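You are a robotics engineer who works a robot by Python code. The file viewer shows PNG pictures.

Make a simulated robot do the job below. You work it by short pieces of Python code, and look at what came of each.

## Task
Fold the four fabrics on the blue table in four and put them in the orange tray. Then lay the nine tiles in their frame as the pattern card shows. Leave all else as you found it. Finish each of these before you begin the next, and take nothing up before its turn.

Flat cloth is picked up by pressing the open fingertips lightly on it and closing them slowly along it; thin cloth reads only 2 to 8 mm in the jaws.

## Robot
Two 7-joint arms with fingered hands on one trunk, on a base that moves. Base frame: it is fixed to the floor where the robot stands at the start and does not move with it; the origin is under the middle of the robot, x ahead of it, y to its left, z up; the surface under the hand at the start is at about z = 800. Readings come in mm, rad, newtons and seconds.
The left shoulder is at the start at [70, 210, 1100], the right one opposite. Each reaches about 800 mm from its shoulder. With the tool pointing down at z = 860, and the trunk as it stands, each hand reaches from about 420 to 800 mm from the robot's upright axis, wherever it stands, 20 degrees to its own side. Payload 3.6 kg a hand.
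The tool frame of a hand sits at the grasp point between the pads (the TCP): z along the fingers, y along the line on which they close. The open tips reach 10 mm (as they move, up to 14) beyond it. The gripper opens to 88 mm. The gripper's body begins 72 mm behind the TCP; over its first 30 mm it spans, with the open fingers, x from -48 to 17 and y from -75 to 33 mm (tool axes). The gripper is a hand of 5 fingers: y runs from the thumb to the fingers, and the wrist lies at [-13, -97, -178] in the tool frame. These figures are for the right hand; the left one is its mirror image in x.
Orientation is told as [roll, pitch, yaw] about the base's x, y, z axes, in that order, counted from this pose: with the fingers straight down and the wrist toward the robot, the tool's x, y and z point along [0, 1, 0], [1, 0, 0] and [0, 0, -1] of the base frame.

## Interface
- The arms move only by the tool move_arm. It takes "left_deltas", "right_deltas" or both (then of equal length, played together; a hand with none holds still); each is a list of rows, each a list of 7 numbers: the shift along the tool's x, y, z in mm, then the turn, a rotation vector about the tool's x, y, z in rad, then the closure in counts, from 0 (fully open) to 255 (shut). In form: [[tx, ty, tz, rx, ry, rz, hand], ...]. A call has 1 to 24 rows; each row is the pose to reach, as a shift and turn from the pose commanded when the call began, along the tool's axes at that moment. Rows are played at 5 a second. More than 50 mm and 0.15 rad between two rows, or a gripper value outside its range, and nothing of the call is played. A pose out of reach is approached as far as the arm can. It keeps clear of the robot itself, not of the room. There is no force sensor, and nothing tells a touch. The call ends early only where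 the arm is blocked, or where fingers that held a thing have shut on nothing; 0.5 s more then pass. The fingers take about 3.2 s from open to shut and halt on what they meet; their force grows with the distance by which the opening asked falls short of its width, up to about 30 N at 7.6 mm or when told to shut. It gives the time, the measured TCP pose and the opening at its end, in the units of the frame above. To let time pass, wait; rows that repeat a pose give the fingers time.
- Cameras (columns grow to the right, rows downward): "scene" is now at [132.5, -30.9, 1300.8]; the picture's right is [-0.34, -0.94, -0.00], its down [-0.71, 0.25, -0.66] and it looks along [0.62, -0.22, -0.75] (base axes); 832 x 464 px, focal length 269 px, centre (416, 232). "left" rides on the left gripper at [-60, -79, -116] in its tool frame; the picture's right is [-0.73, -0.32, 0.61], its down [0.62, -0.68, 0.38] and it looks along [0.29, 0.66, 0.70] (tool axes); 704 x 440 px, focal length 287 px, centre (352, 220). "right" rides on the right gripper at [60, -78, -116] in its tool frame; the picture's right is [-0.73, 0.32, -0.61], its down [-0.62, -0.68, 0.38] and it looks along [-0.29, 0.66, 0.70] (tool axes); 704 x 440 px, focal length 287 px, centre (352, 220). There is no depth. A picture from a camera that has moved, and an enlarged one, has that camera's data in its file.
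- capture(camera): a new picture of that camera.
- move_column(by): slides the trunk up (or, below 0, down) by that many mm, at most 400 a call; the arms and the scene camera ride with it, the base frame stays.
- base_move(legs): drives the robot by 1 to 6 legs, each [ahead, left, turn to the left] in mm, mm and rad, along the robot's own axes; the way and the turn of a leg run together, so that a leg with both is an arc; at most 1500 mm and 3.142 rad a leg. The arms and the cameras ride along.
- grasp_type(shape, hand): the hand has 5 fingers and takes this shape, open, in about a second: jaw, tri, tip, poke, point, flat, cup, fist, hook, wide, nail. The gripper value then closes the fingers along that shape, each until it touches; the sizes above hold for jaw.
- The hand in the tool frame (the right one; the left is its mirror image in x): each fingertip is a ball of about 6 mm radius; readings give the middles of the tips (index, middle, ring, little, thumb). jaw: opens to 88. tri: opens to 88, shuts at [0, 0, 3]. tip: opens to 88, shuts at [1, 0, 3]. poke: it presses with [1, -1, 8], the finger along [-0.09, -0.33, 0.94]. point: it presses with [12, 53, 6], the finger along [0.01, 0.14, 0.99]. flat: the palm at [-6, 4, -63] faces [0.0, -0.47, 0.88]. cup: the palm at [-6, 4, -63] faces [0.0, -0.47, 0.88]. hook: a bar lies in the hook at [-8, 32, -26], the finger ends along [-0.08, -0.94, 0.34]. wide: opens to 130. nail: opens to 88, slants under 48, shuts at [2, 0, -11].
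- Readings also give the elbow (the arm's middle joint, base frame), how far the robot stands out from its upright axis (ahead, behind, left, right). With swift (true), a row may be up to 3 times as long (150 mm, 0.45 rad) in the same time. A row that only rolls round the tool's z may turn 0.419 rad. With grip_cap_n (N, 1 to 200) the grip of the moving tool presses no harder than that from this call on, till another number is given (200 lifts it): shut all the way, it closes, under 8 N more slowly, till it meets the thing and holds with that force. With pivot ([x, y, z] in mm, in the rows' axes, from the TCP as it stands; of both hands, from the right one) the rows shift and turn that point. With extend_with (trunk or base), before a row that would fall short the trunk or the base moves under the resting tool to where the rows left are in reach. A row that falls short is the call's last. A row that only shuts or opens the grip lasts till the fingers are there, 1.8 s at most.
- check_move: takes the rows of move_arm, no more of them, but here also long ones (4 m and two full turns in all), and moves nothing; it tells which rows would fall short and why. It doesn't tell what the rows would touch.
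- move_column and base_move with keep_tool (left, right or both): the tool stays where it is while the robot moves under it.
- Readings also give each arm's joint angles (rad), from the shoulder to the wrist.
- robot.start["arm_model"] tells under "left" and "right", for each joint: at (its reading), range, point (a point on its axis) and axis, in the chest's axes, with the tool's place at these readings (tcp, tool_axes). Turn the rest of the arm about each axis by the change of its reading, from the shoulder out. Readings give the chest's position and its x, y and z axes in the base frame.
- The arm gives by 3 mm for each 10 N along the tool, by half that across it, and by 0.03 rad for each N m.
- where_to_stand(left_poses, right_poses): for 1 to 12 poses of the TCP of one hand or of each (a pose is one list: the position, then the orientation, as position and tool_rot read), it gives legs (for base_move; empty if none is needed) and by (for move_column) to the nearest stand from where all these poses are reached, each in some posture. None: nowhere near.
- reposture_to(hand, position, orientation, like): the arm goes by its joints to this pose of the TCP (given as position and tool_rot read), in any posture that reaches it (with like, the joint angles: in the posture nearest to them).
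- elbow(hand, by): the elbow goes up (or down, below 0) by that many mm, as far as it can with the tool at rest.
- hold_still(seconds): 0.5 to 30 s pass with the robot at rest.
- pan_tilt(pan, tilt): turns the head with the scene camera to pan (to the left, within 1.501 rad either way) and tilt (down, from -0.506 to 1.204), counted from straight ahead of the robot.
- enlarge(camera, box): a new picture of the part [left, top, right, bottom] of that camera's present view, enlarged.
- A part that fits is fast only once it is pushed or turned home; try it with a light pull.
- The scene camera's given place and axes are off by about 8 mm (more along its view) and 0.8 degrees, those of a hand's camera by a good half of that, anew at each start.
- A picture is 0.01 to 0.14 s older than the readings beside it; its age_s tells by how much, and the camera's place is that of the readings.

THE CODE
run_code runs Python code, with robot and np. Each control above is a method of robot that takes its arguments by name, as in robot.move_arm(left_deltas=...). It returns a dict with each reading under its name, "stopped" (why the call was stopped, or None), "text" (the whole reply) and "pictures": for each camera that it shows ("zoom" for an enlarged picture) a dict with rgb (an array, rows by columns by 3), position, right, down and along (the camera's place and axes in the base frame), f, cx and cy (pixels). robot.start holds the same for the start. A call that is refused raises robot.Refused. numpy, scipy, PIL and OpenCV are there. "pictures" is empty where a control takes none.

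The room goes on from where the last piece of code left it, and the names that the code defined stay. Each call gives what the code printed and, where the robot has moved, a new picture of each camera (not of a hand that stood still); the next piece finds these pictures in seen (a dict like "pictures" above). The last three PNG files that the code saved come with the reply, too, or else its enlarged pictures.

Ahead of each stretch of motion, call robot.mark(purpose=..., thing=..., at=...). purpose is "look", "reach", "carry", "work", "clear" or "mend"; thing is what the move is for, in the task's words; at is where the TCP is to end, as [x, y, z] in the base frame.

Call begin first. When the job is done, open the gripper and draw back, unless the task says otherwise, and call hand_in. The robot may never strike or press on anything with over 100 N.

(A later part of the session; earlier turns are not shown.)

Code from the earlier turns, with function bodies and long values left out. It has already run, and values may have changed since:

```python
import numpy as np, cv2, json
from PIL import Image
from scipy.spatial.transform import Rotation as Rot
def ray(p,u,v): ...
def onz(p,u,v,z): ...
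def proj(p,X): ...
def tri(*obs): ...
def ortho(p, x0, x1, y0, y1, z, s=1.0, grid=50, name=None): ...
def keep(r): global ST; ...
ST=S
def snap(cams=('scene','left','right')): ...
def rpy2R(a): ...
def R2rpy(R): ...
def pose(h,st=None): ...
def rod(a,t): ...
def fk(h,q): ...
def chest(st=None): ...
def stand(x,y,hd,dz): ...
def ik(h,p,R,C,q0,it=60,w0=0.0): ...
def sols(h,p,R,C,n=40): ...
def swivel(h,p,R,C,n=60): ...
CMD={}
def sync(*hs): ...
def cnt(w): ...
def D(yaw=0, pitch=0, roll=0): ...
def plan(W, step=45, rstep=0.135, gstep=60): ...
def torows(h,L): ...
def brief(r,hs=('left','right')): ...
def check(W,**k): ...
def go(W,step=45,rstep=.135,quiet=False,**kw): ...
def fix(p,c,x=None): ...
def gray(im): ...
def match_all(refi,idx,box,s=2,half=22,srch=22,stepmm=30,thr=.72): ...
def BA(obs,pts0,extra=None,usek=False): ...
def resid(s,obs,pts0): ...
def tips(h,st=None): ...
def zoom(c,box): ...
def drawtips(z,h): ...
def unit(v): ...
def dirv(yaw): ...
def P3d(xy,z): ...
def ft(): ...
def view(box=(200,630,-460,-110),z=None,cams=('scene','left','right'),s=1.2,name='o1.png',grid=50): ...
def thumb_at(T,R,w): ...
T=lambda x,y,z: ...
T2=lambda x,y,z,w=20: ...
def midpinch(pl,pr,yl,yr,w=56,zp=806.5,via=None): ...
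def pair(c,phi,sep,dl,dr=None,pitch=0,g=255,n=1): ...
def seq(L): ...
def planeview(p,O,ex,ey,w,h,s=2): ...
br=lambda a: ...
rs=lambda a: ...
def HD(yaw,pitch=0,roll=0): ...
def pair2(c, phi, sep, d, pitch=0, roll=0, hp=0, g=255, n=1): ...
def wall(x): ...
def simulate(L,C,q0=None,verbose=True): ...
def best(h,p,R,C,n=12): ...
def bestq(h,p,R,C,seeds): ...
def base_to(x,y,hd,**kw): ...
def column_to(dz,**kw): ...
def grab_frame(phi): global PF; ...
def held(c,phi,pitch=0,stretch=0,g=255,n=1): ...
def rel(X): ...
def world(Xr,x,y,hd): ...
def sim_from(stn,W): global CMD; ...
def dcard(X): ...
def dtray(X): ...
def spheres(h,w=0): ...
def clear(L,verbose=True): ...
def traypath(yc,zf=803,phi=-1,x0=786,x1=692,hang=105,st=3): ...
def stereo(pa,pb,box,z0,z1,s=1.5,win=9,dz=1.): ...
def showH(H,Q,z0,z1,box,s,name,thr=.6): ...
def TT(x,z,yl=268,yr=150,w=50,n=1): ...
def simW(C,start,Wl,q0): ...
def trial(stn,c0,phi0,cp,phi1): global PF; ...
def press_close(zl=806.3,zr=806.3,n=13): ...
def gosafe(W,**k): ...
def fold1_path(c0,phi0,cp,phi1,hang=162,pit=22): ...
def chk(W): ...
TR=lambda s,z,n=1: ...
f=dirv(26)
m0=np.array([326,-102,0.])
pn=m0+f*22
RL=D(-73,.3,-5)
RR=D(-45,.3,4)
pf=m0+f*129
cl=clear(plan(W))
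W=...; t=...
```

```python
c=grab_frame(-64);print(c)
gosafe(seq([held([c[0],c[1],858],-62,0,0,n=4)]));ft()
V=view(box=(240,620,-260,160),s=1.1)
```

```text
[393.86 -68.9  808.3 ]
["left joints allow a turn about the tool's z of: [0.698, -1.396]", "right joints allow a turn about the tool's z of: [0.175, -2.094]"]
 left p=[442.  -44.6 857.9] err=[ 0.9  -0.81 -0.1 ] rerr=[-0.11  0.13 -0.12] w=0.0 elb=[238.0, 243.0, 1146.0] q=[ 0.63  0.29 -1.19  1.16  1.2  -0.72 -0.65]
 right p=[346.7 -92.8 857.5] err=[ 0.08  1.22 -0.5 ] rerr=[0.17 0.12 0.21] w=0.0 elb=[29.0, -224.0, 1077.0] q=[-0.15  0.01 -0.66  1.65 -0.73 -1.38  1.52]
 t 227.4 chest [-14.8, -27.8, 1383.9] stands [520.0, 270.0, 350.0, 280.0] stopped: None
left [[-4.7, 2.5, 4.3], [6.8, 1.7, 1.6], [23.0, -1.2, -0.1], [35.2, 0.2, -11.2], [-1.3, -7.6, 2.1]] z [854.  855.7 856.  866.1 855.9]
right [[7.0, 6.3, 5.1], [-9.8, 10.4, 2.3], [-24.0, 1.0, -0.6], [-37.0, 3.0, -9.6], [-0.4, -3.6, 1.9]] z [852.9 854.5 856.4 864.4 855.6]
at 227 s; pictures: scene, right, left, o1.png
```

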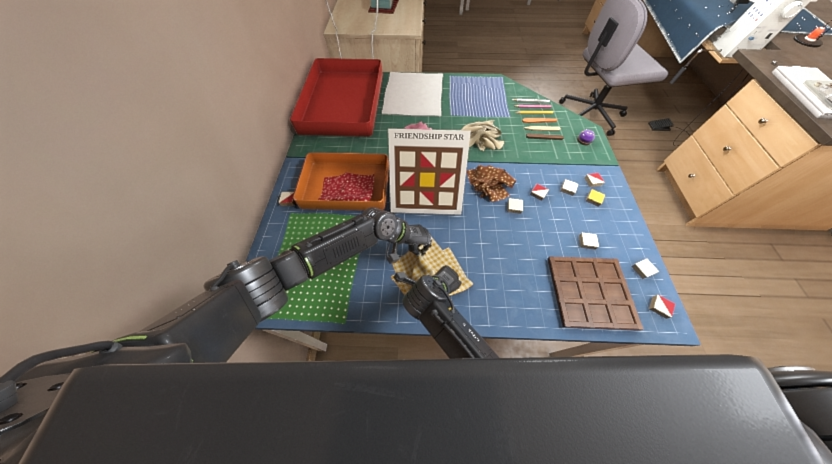

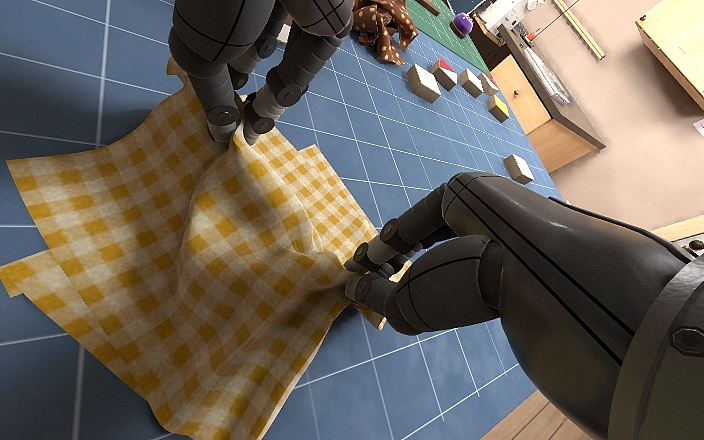

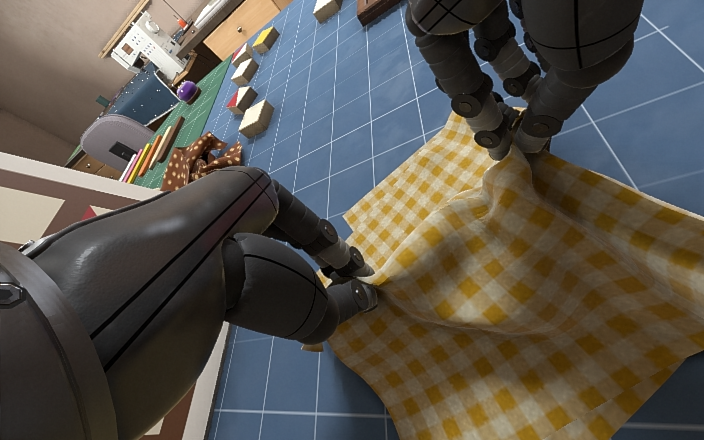

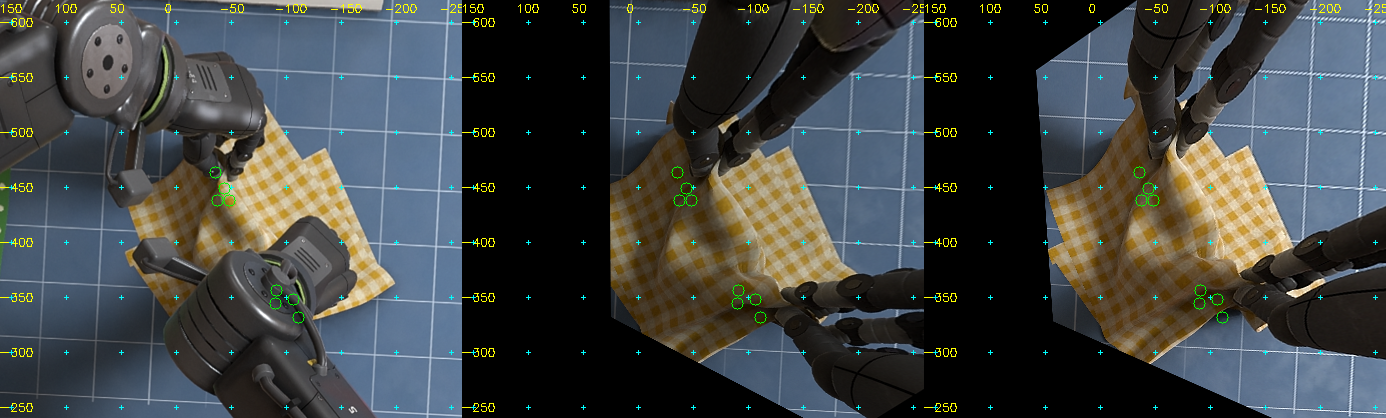

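```python
gosafe(seq([held([400,-64,905],-54,3,3,n=4)]));ft()
V=view(box=(240,620,-260,160),s=1.1)
```

```text
["left joints allow a turn about the tool's z of: [1.396, -1.047]", "right joints allow a turn about the tool's z of: [0.175, -5.585]"]
 left p=[444.7 -31.7 905. ] err=[ 0.2  -0.03  0.  ] rerr=[-0.11 -0.06  0.08] w=0.0 elb=[228.0, 284.0, 1153.0] q=[ 0.61  0.42 -1.17  1.43  1.03 -0.71 -0.33]
 right p=[355.9 -95.1 904.9] err=[ 0.4   1.23 -0.1 ] rerr=[0.04 0.07 0.04] w=0.0 elb=[11.0, -216.0, 1080.0] q=[-0.21 -0.02 -0.6   1.83 -0.78 -1.35  1.25]
 t 228.8 chest [-15.0, -27.4, 1384.4] stands [520.0, 270.0, 390.0, 270.0] stopped: None
left [[-4.7, 2.5, 4.3], [6.8, 1.7, 1.6], [23.0, -1.2, -0.1], [35.2, 0.2, -11.2], [-1.3, -7.6, 2.1]] z [901.2 903.  903.2 913.3 902.6]
right [[7.0, 6.3, 5.1], [-9.8, 10.4, 2.3], [-24.0, 1.0, -0.6], [-37.0, 3.0, -9.6], [-0.4, -3.6, 1.9]] z [900.5 902.6 904.3 912.6 902.8]
at 229 s; pictures: scene, right, left, o1.png
```

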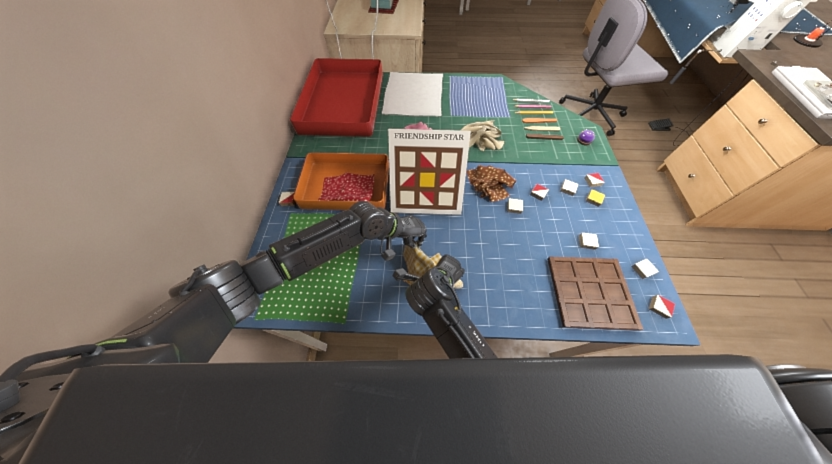

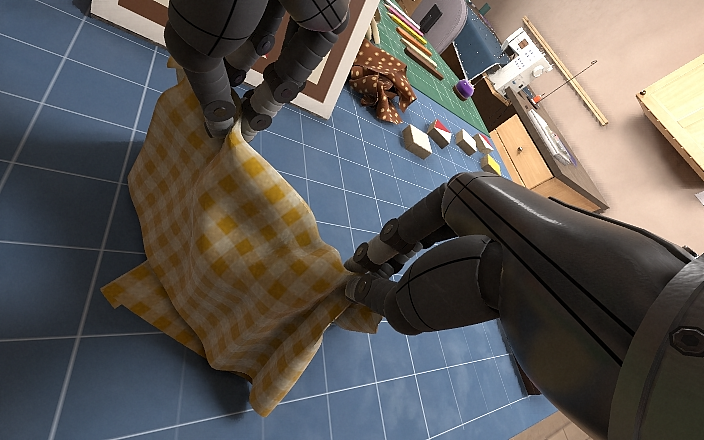

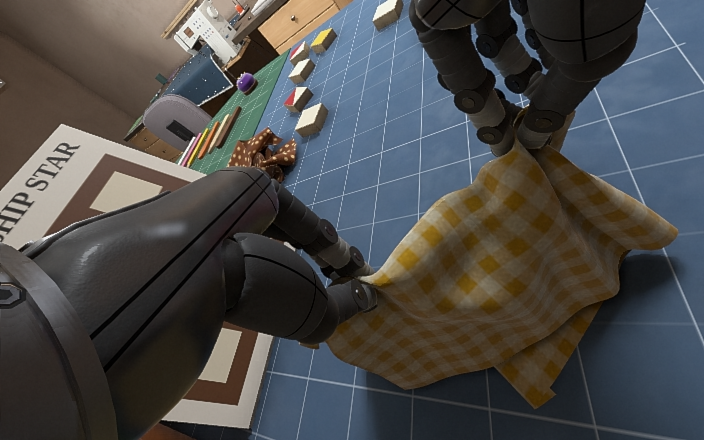

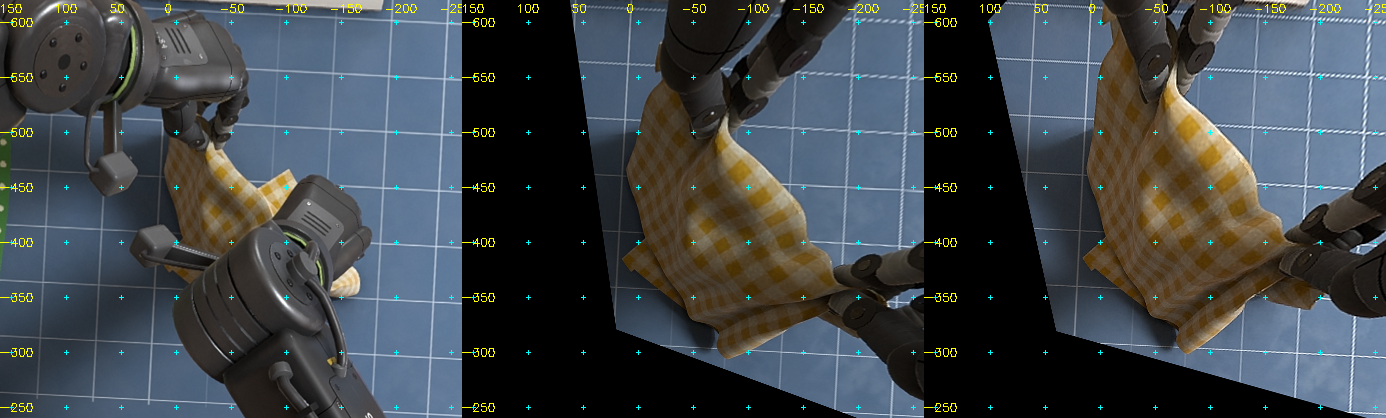

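```python
robot.mark(purpose='mend',thing='yellow fabric: open it again',at=[280,-160,850])
a=CMD['left'][0];b=CMD['right'][0]
W={'left':[(a+[0,0,-25],None,255,3),(None,None,255,5),(a+[0,0,10],None,255,3),([420,-50,940],None,255),([350,-105,945],D(-50,5,-3),255),([295,-150,900],D(-45,8,0),255),([268,-172,850],D(-45,10,0),255)],
   'right':[(b+[0,0,-40],None,255,3),(None,None,cnt(40),5),(b+[-5,-40,15],None,cnt(50),3),([380,-260,940],D(-10),cnt(50)),([430,-310,935],D(10),cnt(50)),([470,-320,930],D(25),cnt(50)),([490,-310,925],D(35),cnt(50))]}
t=chk(W);print(t);cl=clear(plan(W));o=simulate(plan(W),chest())
if 'short' not in t and cl['hands']>3:
    gosafe(W,step=35);V=view(box=(200,620,-300,120),s=1.05)
```

```text
every row is in reach
{'left': {'card': 155, 'tray': 176, 'wall': 357}, 'right': {'card': 170, 'tray': 303, 'wall': 474}, 'hands': 11}
left err 0.0 margin 0.45 wall 136 q [ 0.05  0.1  -1.2   1.51 -0.37 -0.71  0.64] elbow end [  79.  189. 1077.]
right err 0.0 margin 0.05 wall 481 q [ 0.33  0.83 -0.65  1.48  1.12 -0.73 -0.39] elbow end [ 147. -451. 1185.]
["left joints allow a turn about the tool's z of: [1.222, -0.524]", "right joints allow a turn about the tool's z of: [1.745, -1.396]"]
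 left p=[ 269.3 -173.   849.3] err=[ 1.3 -1.  -0.7] rerr=[ 0.03  0.18 -0.02] w=0.0 elb=[75.0, 188.0, 1077.0] q=[ 0.04  0.1  -1.18  1.52 -0.37 -0.7   0.62]
 right p=[ 489.9 -309.6  924.6] err=[-0.1  0.4 -0.4] rerr=[-0.11  0.   -0.01] w=48.4 elb=[141.0, -446.0, 1174.0] q=[ 0.29  0.79 -0.56  1.49  1.07 -0.78 -0.4 ]
 t 236.3 chest [-15.4, -29.9, 1383.8] stands [570.0, 270.0, 280.0, 500.0] stopped: None
at 236 s; pictures: scene, right, left, o1.png
```

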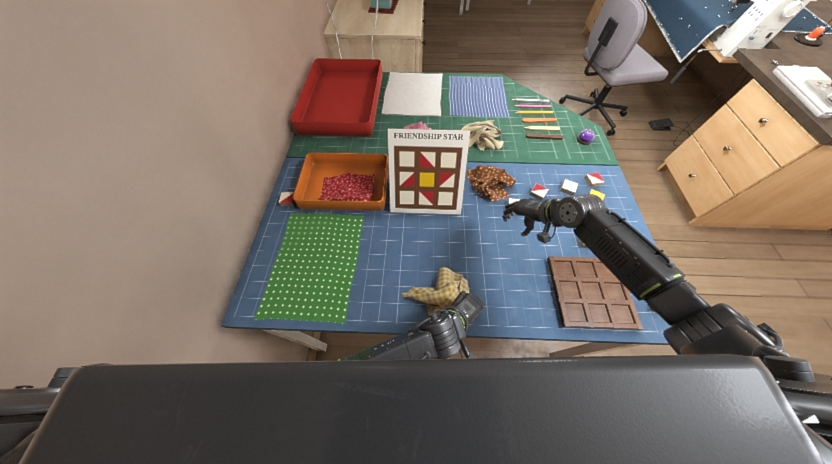

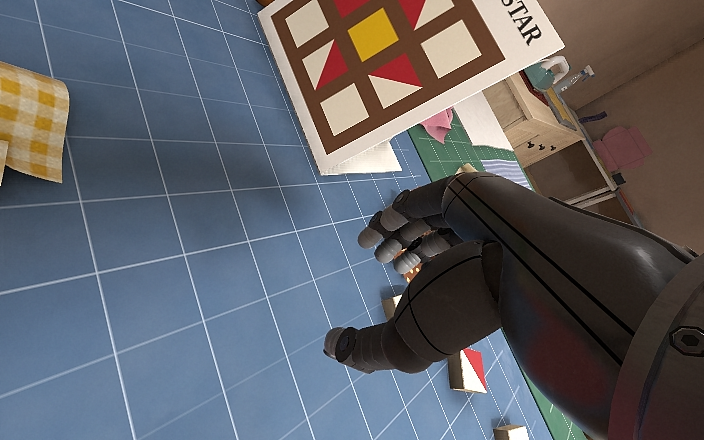

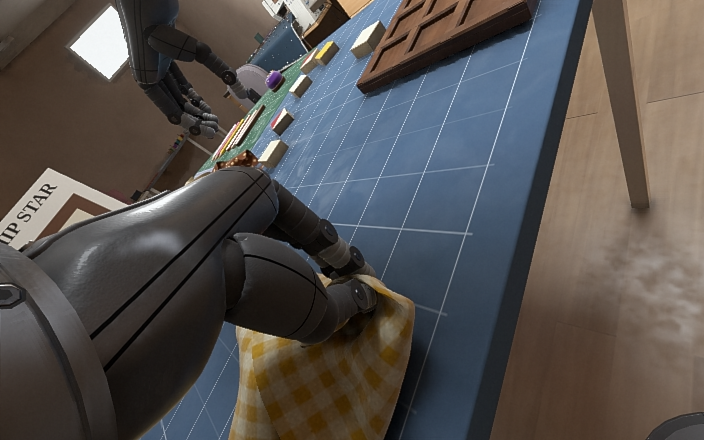

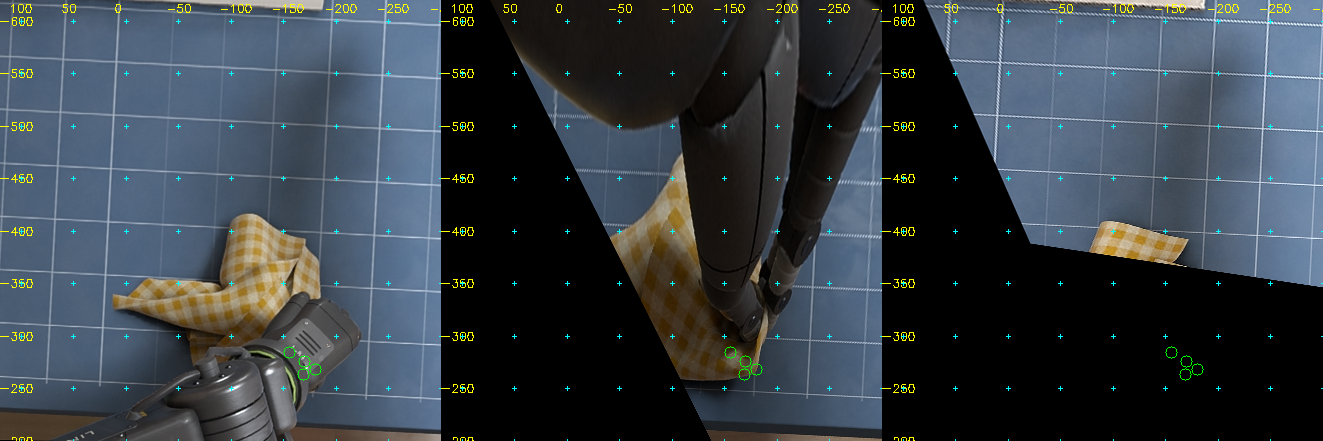

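```python
Z=zoom('scene',[390,255,500,335]);Z2=zoom('right',[0,40,200,220])
```

```text
at 236 s; pictures: 389_zoom.png, 390_zoom.png
```

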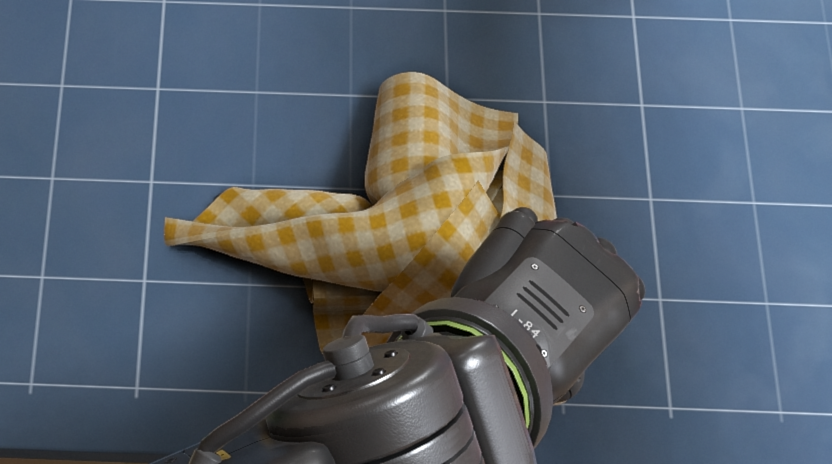

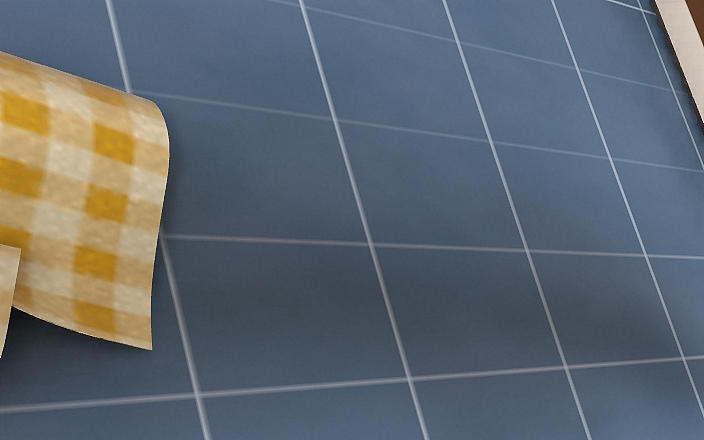

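```python
robot.mark(purpose='mend',thing='yellow fabric: let it hang open',at=[520,-70,1170])
W={'left':[([330,-140,940],D(-40,10),255),([430,-100,1060],D(-30,22),255),([520,-70,1175],D(-20,38),255)],'right':[([470,-310,930],D(45),cnt(50)),([440,-310,950],D(55,10),cnt(50)),([420,-300,970],D(62,20),cnt(50))]}
t=chk(W);print(t);cl=clear(plan(W));o=simulate(plan(W),chest())
if 'short' not in t and o['left']['wall']>20:
    gosafe(W,step=35);Z=zoom('scene',[330,100,530,300])
```

```text
every row is in reach
{'left': {'card': 251, 'tray': 312, 'wall': 429}, 'right': {'card': 175, 'tray': 382, 'wall': 751}, 'hands': 150}
left err 0.0 margin 0.33 wall 206 q [ 0.42  0.16 -0.77  2.01 -0.23 -1.05  0.6 ] elbow end [ 197.  211. 1113.]
right err 0.0 margin 0.55 wall 803 q [ 0.01  0.92 -0.32  1.58  1.9  -0.86 -1.38] elbow end [  83. -476. 1190.]
["left joints allow a turn about the tool's z of: [5.061, -0.524]", "right joints allow a turn about the tool's z of: [0.524, -2.443]"]
 left p=[ 519.7  -70.1 1175.1] err=[-0.3 -0.1  0.1] rerr=[-0.22  0.   -0.  ] w=0.0 elb=[209.0, 228.9, 1123.0] q=[ 0.48  0.22 -0.84  2.03 -0.23 -1.07  0.7 ]
 right p=[ 420.2 -300.2  969.1] err=[ 0.2 -0.2 -0.9] rerr=[-0.23  0.05  0.17] w=48.4 elb=[79.0, -475.0, 1188.0] q=[-0.01  0.91 -0.3   1.59  1.89 -0.86 -1.38]
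 t 239.8 chest [-14.9, -29.8, 1383.7] stands [560.0, 270.0, 320.0, 520.0] stopped: None
at 240 s; pictures: scene, right, left, 393_zoom.png
```

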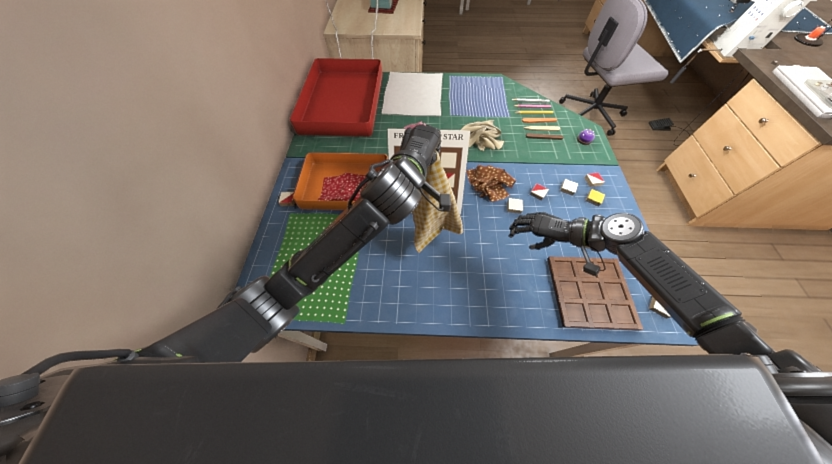

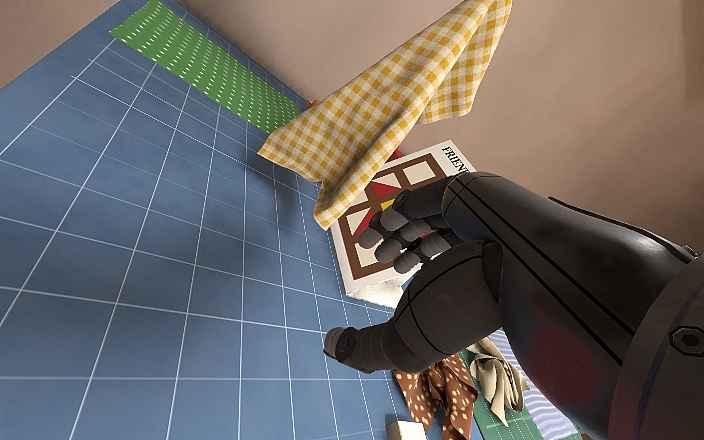

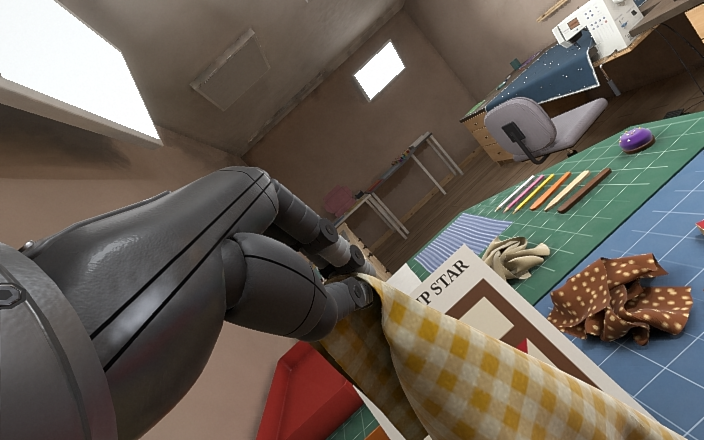

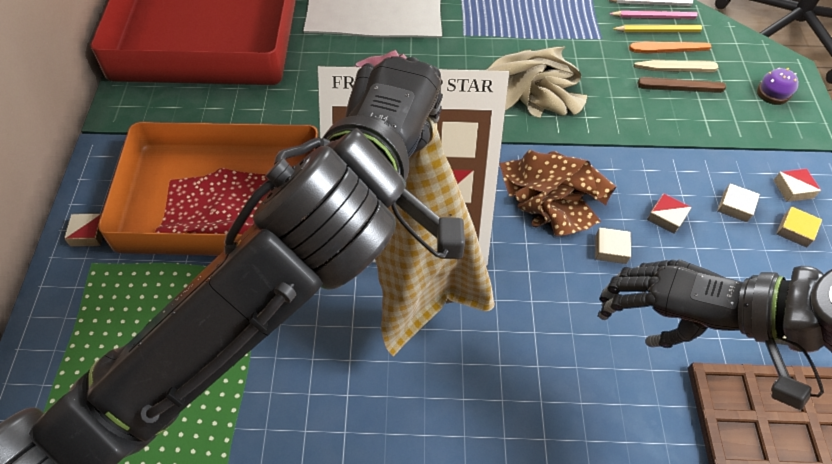

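```python
Zr=zoom('right',[240,0,540,240]);Zs=zoom('scene',[395,185,495,260])
Image.fromarray(cv2.resize(Zr['rgb'],None,fx=1.6,fy=1.6,interpolation=cv2.INTER_CUBIC)).save('o1.png');Image.fromarray(Zs['rgb']).save('o2.png')
pr_=fix(seen['right'],'right')
print(tri((pr_,258,153),(Z,393,355)),tri((pr_,326,229),(Z,492,311)),tri((pr_,322,184),(Z,447,301)))
```

```text
(array([438.65, -42.92, 860.44]), [0.4, 0.4]) (array([ 491.25, -170.89,  887.35]), [6.2, 6.2]) (array([ 493.28, -111.29,  902.65]), [2.0, 2.0])
at 244 s; pictures: o1.png, o2.png
```

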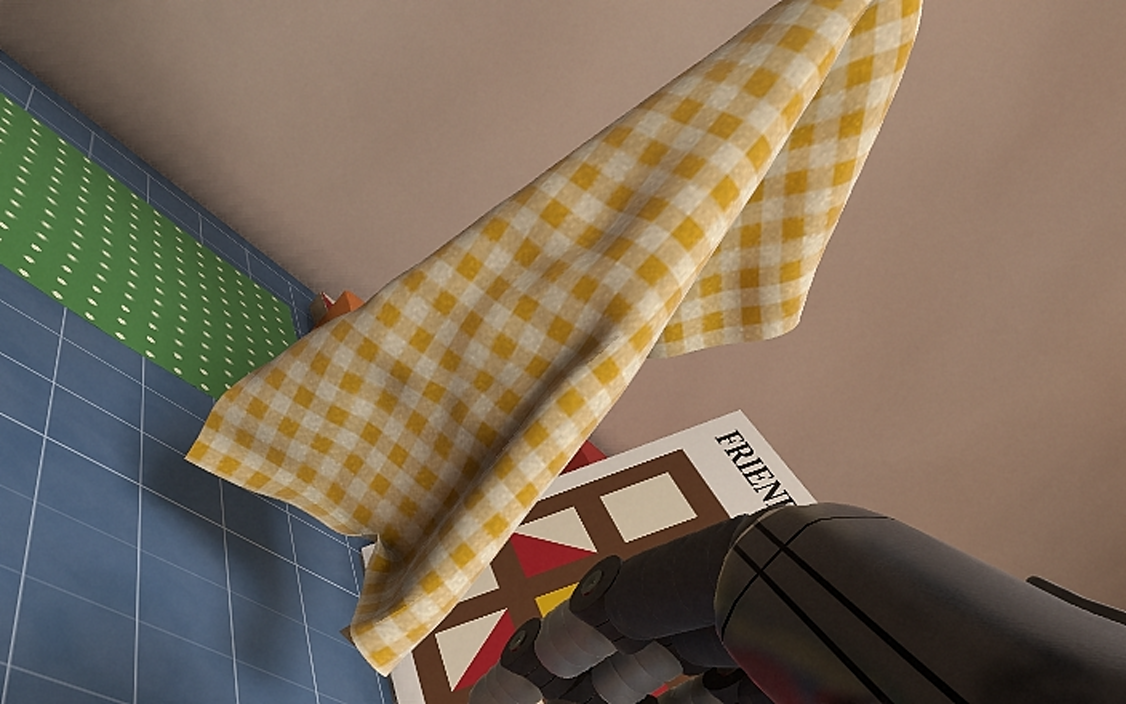

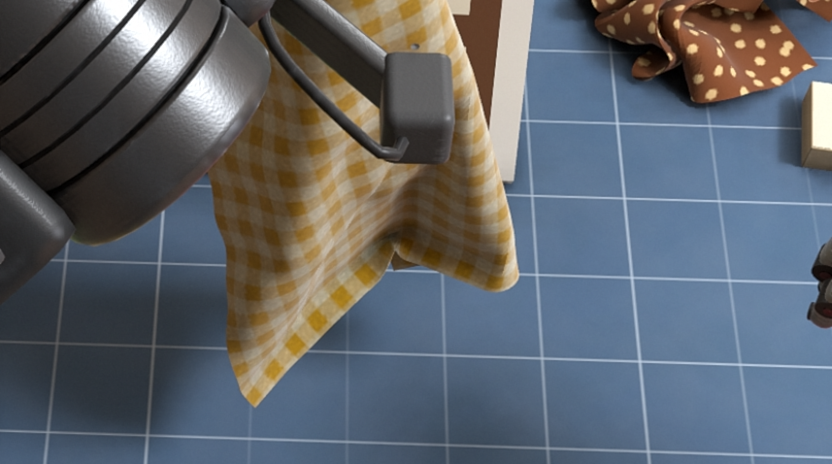

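```python
def Rzy(z,y):
    z=unit(z);y=np.array(y,float);y=unit(y-z*(y@z));return np.column_stack([np.cross(y,z),y,z])
def aim(az,dn): return dirv(az)*np.cos(np.radians(dn))+[0,0,-np.sin(np.radians(dn))]
Rg=Rzy(aim(-12,35),dirv(78))
W={'left':[([545,-60,1195],D(-3,40),255),([570,-50,1215],D(15,42),255)],'right':[([400,-200,975],Rzy(aim(20,50),dirv(75)),cnt(60)),([405,-70,955],Rg,cnt(64))]}
t=chk(W);print(t);cl=clear(plan(W));o=simulate(plan(W),chest())
if 'short' not in t and o['left']['wall']>20:
    robot.mark(purpose='mend',thing='yellow fabric: take a corner',at=[490,-75,915])
    gosafe(W,step=35,rstep=.1);robot.hold_still(seconds=1.0);P=snap();Z=zoom('scene',[350,150,520,290])
```

```text
every row is in reach
{'left': {'card': 243, 'tray': 354, 'wall': 437}, 'right': {'card': 235, 'tray': 253, 'wall': 501}, 'hands': 147}
left err 0.0 margin 0.03 wall 212 q [ 0.53 -0.17 -0.77  1.71 -0.88 -1.38  0.88] elbow end [ 223.  111. 1137.]
right err 0.0 margin 0.51 wall 564 q [-0.31  0.11 -0.42  1.94  0.14 -0.53 -1.37] elbow end [ -15. -260. 1084.]
["left joints allow a turn about the tool's z of: [3.665, 0.0]", "right joints allow a turn about the tool's z of: [0.873, -1.047]"]
 left p=[ 569.2  -49.7 1215.4] err=[-0.8  0.3  0.4] rerr=[-0.11  0.08 -0.09] w=0.0 elb=[227.0, 118.0, 1139.0] q=[ 0.55 -0.14 -0.8   1.72 -0.86 -1.41  0.9 ]
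 right p=[404.7 -69.5 954.6] err=[-0.3  0.5 -0.4] rerr=[-0.18  0.28  0.09] w=63.4 elb=[-12.0, -268.0, 1085.0] q=[-0.3   0.14 -0.45  1.94  0.12 -0.52 -1.31]
 t 247.4 chest [-15.1, -28.8, 1384.1] stands [600.0, 270.0, 270.0, 300.0] stopped: None
at 248 s; pictures: scene, right, left, 403_zoom.png
```

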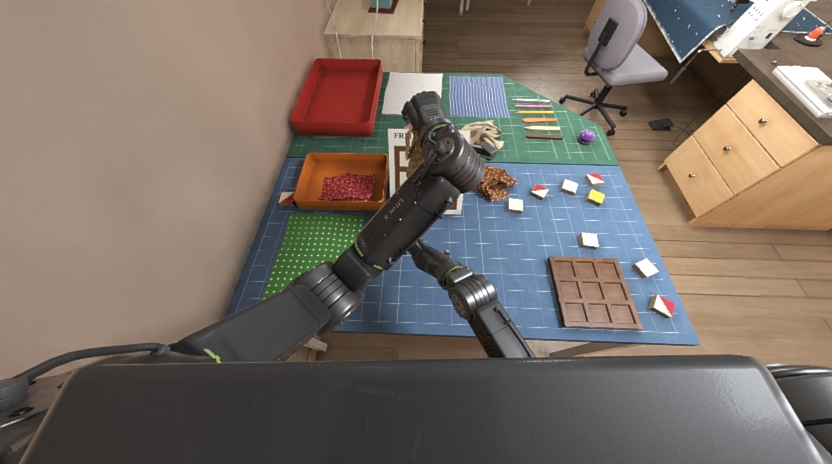

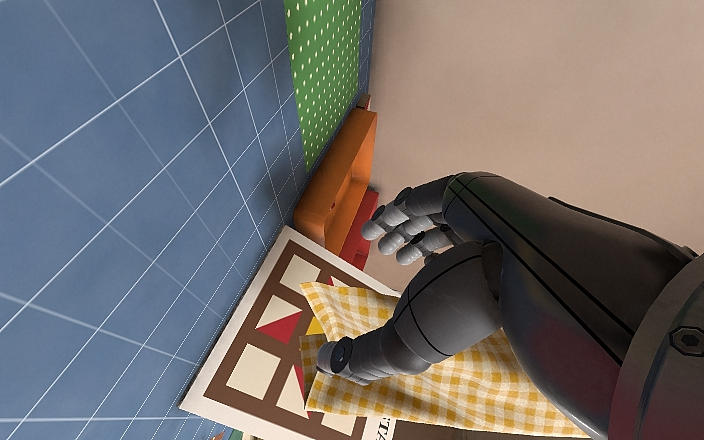

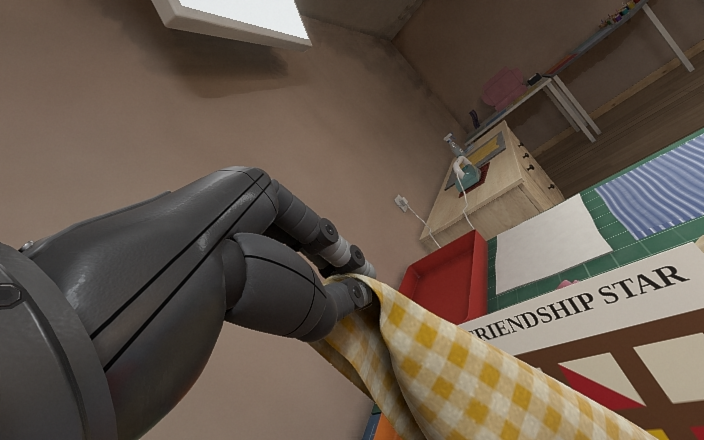

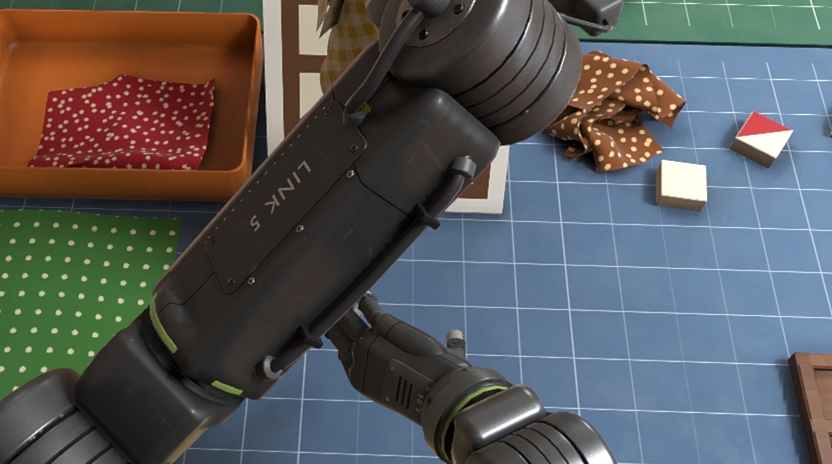

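```python
pA=fix(P['right'],'right');ZA=zoom('right',[260,250,420,350])
o_,d_=ray(pA,299.5,283);X0=np.array([488,-74,900.]);X=o_+d_*((X0-o_)@d_);print(o_,d_,X,onz(pA,299.5,283,900))
go({'right':[(X-aim(-12,35)*42+[0,0,8],None,cnt(64),3)]})
ZB=zoom('right',[250,240,450,365])
Image.fromarray(np.hstack([ZA['rgb'],ZB['rgb']])).save('o1.png')
```

```text
[ 256.08 -121.91  963.09] [ 0.93  0.25 -0.26] [484.13 -60.4  899.29] [481.6  -61.08 900.  ]
["right joints allow a turn about the tool's z of: [0.698, -2.094]"]
 right p=[450.7 -53.4 930.8] err=[ 0.22 -0.15 -0.58] rerr=[-0.21  0.28  0.13] w=63.4 elb=[35.0, -254.0, 1077.0] q=[-0.14  0.09 -0.47  1.73  0.14 -0.47 -1.3 ]
 t 249.7 chest [-14.7, -28.7, 1384.1] stands [600.0, 270.0, 270.0, 290.0] stopped: None
at 250 s; pictures: scene, right, o1.png
```

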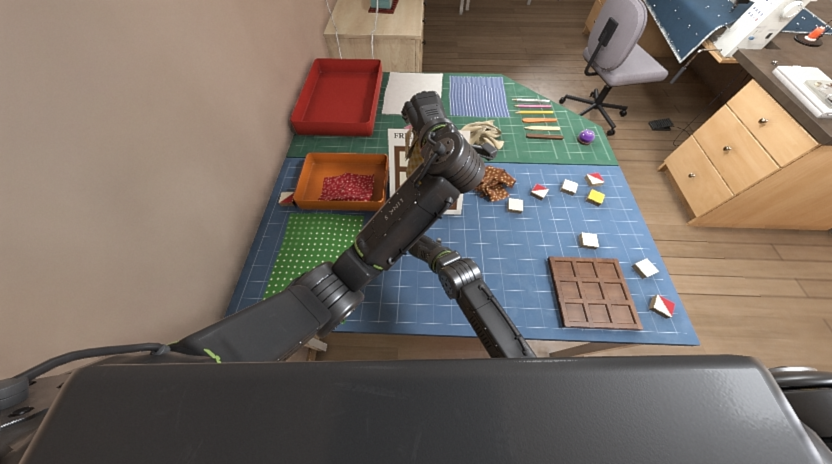

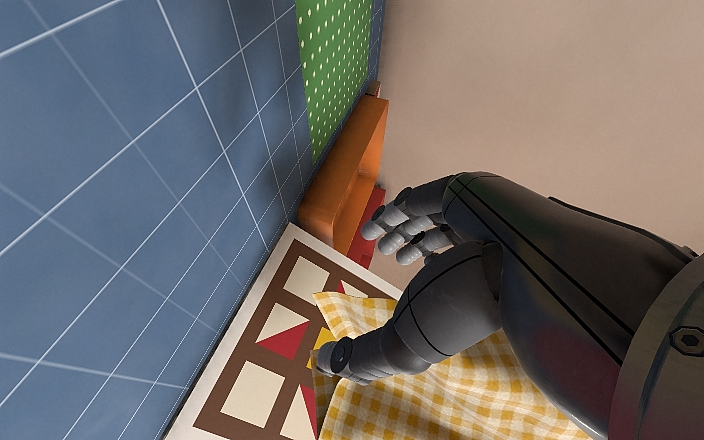

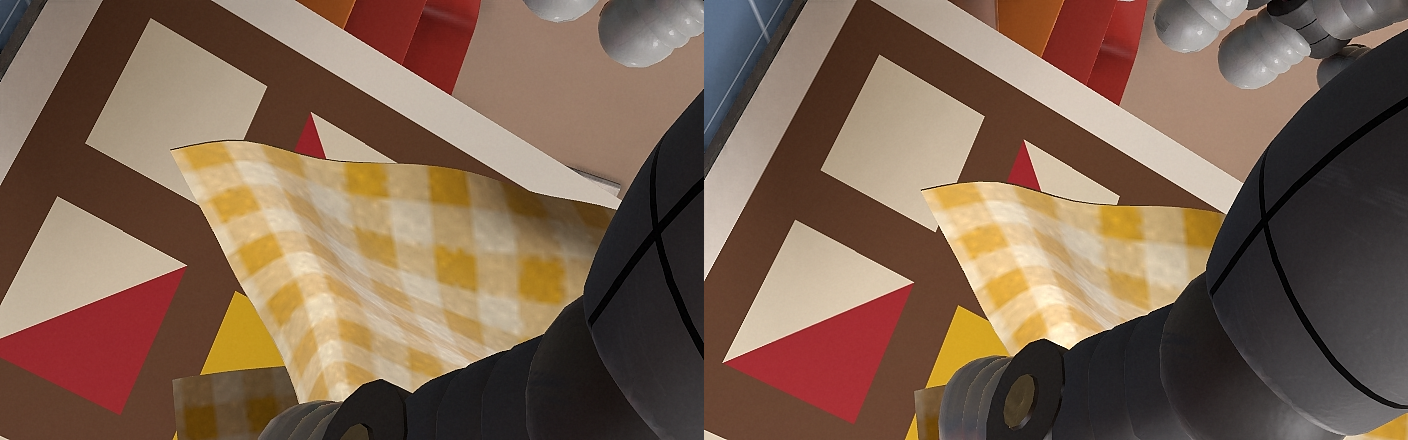

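```python
for a,b in(((170,150),(920-704,189)),((367,162),(1125-704,206)),((255,288),(990-704,318)),((173,379),(914-704,391)),((228,141),(977-704,182))):
    print(tri((ZA,*a),(ZB,*b)))
```

```text
(array([485.49, -60.5 , 898.78]), [0.6, 0.6])
(array([473.32, -54.29, 935.64]), [0.4, 0.4])
(array([556.12, -65.59, 911.23]), [0.2, 0.2])
(array([605.68, -83.57, 892.29]), [1.5, 1.5])
(array([484.67, -55.75, 908.37]), [0.4, 0.4])
at 250 s; pictures: none, as the robot has not moved
```

```python
Rg=Rzy(aim(-6,35),dirv(84))
go({'right':[([496,-57,914],Rg,cnt(56),3),(None,None,255,1),(None,None,255,2)]});ft()
Image.fromarray(zoom('right',[250,180,480,400])['rgb']).save('o1.png')
```

```text
["right joints allow a turn about the tool's z of: [1.396, -2.443]"]
 right p=[496.4 -57.2 913.8] err=[ 0.4 -0.2 -0.2] rerr=[-0.07  0.11  0.3 ] w=0.0 elb=[103.0, -291.0, 1085.0] q=[ 0.09  0.23 -0.61  1.52  0.37 -0.37 -1.32]
 t 253.8 chest [-14.4, -28.9, 1384.1] stands [600.0, 270.0, 270.0, 340.0] stopped: None
left [[-5.5, 3.6, 2.7], [7.2, 3.0, 2.6], [23.0, -1.2, -0.1], [35.2, 0.2, -11.2], [0.8, -5.1, 1.2]] z [1216.  1215.7 1214.9 1224.  1211.3]
right [[6.4, 3.7, 4.7], [-10.5, 1.4, 4.9], [-22.7, -1.7, 0.7], [-35.9, 0.0, -10.3], [0.0, -1.9, 3.6]] z [905.9 919.6 932.  949.1 911.7]
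at 254 s; pictures: scene, right, o1.png
```

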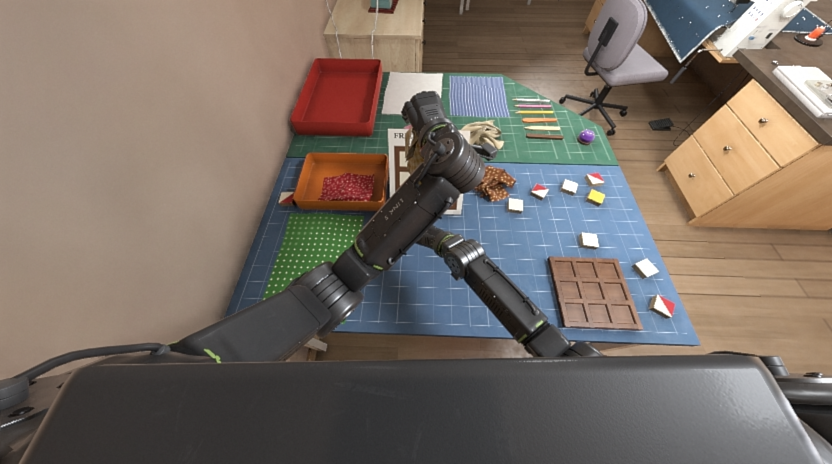

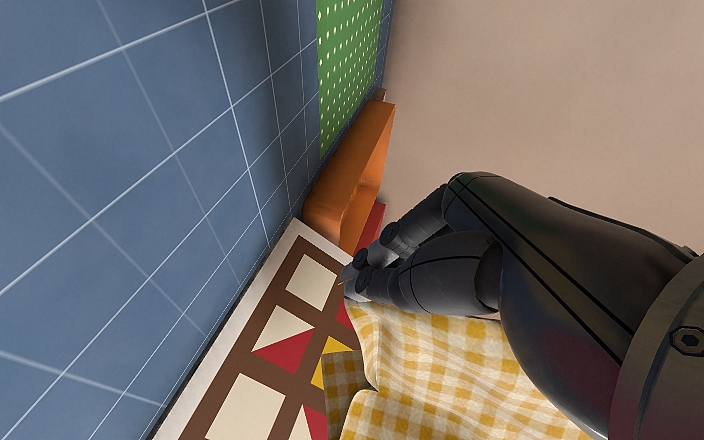

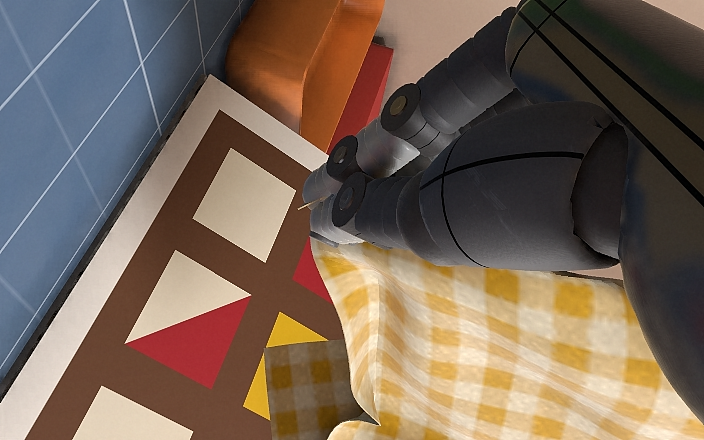

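```python
Rmid=Rg@Rot.from_rotvec(Rot.from_matrix(Rg.T@D(15,35)).as_rotvec()*.5).as_matrix()
W={'left':[([560,30,1160],D(3,36),255),([520,90,1040],D(-10,25),255),([505,85,1015],None,cnt(50),7),([440,110,1040],D(-10,25,-15),cnt(64))],
   'right':[([490,-120,980],Rmid,255),([480,-165,1085],D(15,35),255),([485,-150,1150],D(12,40),255,7),([495,-130,1255],D(10,46),255)]}
t=chk(W);print(t);cl=clear(plan(W));o=simulate(plan(W),chest())
if 'short' not in t and o['left']['wall']>20:
    gosafe(W,step=35,rstep=.12);robot.hold_still(seconds=1.5);P=snap();Z=zoom('scene',[380,100,580,290])
```

```text
every row is in reach
{'left': {'card': 184, 'tray': 188, 'wall': 241}, 'right': {'card': 155, 'tray': 197, 'wall': 514}, 'hands': 122}
left err 0.0 margin 0.03 wall 52 q [-0.04  0.75 -0.52  2.16  0.09 -0.65  0.85] elbow end [  68.  381. 1148.]
right err 0.0 margin 0.03 wall 556 q [ 0.08 -0.37 -0.09  2.41  0.   -1.08 -0.36] elbow end [ 104. -124. 1102.]
["left joints allow a turn about the tool's z of: [0.698, -1.047]", "right joints allow a turn about the tool's z of: [0.524, -5.236]"]
 left p=[ 439.   110.1 1039.9] err=[-1.   0.1 -0.1] rerr=[-0.11  0.14 -0.05] w=64.4 elb=[66.0, 382.0, 1150.0] q=[-0.05  0.75 -0.52  2.16  0.07 -0.64  0.87]
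 right p=[ 494.4 -129.6 1254.7] err=[-0.6  0.4 -0.3] rerr=[ 0.22  0.23 -0.06] w=0.0 elb=[142.0, -296.0, 1095.0] q=[ 0.21  0.22 -0.36  2.41 -0.11 -1.13  0.35]
 t 260.1 chest [-15.2, -27.5, 1384.3] stands [530.0, 270.0, 490.0, 330.0] stopped: None
at 262 s; pictures: scene, right, left, 418_zoom.png
```

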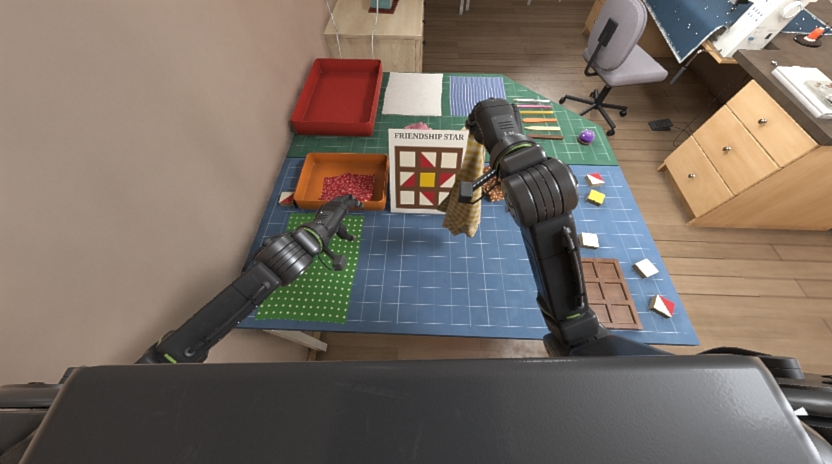

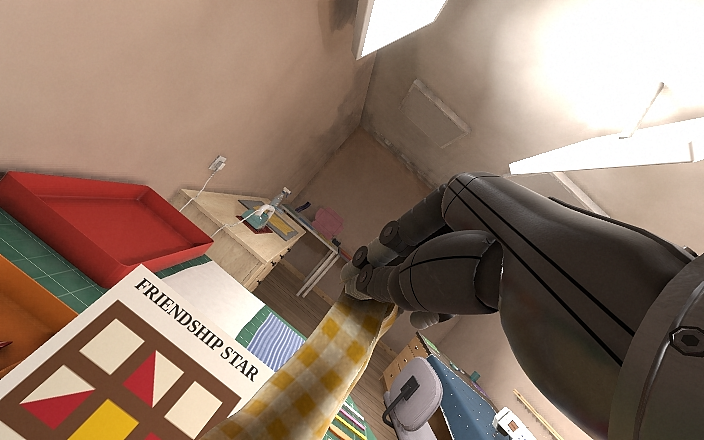

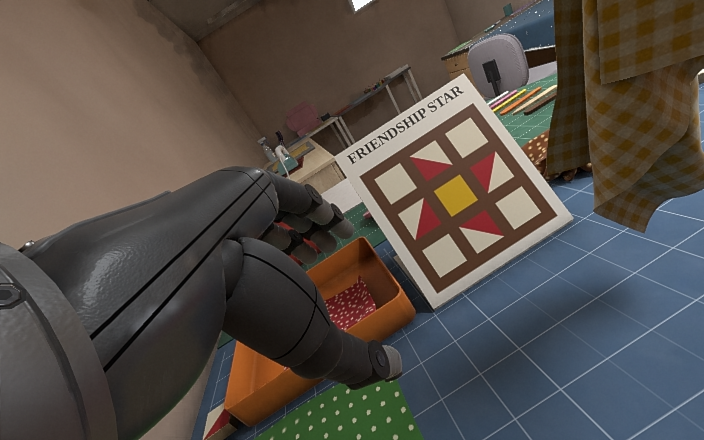

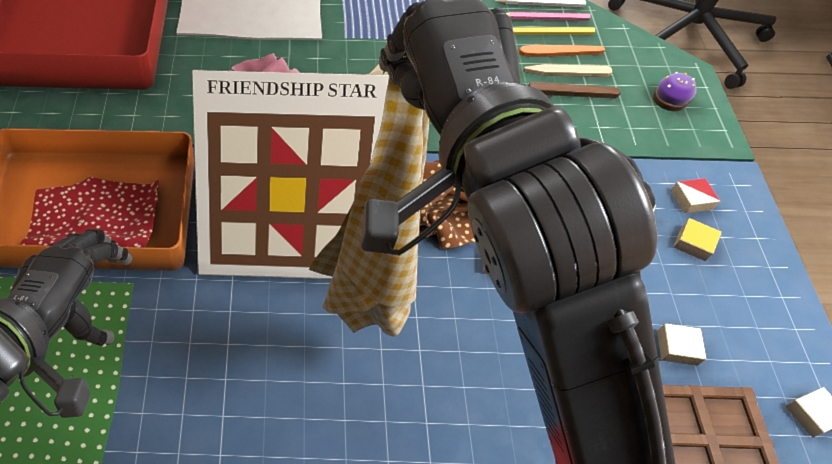

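```python
Zl=zoom('left',[500,0,704,240]);Zs=zoom('scene',[420,140,510,245])
Image.fromarray(np.hstack([br(Zl['rgb']),cv2.resize(Zs['rgb'],(789,440))])).save('o1.png')
pl_=fix(P['left'],'left');print(tri((pl_,548,171),(Z,310,268)))
o_,d_=ray(pl_,601,83)
for t in range(220,400,20): X=o_+d_*t;print(X.round(),np.linalg.norm(X-pose('right')[0]).round(),proj(Zs,X).round()*[789/832,440/464]+[704,0])
```

```text
(array([517.88, -86.36, 967.14]), [0.7, 0.7])
[ 442.  -62. 1053.] 219.0 [951.51 316.72]
[ 454.  -76. 1047.] 218.0 [976.17 304.4 ]
[ 466.  -91. 1040.] 220.0 [1000.82  293.02]
[ 478. -106. 1034.] 223.0 [1023.58  282.59]
[ 490. -121. 1027.] 227.0 [1046.34  272.16]
[ 501. -135. 1021.] 234.0 [1068.15  261.72]
[ 513. -150. 1015.] 242.0 [1089.02  252.24]
[ 525. -165. 1008.] 251.0 [1108.93  242.76]
[ 537. -180. 1002.] 261.0 [1128.85  233.28]
at 264 s; pictures: o1.png
```

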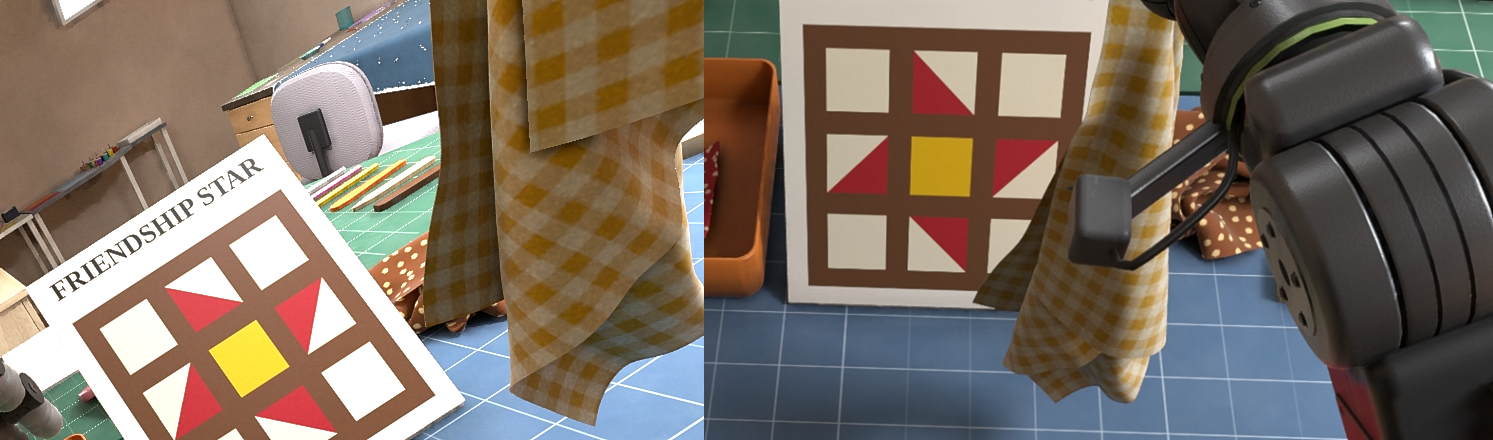

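```python
Zs2=zoom('scene',[438,180,492,242])
im=cv2.resize(Zs2['rgb'],None,fx=1.6,fy=1.6,interpolation=cv2.INTER_CUBIC).copy()
for t in range(250,350,10):
    X=o_+d_*t;u=proj(Zs2,X)*1.6;cv2.circle(im,(int(u[0]),int(u[1])),2,(255,0,0),-1)
Image.fromarray(im).save('o1.png')
print(tri((pl_,645,231),(Z,355,333)),tri((pl_,594,212),(Z,324,310)))
Image.fromarray(br(zoom('right',[200,200,480,440])['rgb'])).save('o2.png')
```

```text
(array([ 492.6 , -147.9 ,  860.99]), [0.5, 0.5]) (array([ 498.  , -104.86,  912.33]), [2.6, 2.6])
at 264 s; pictures: o1.png, o2.png
```

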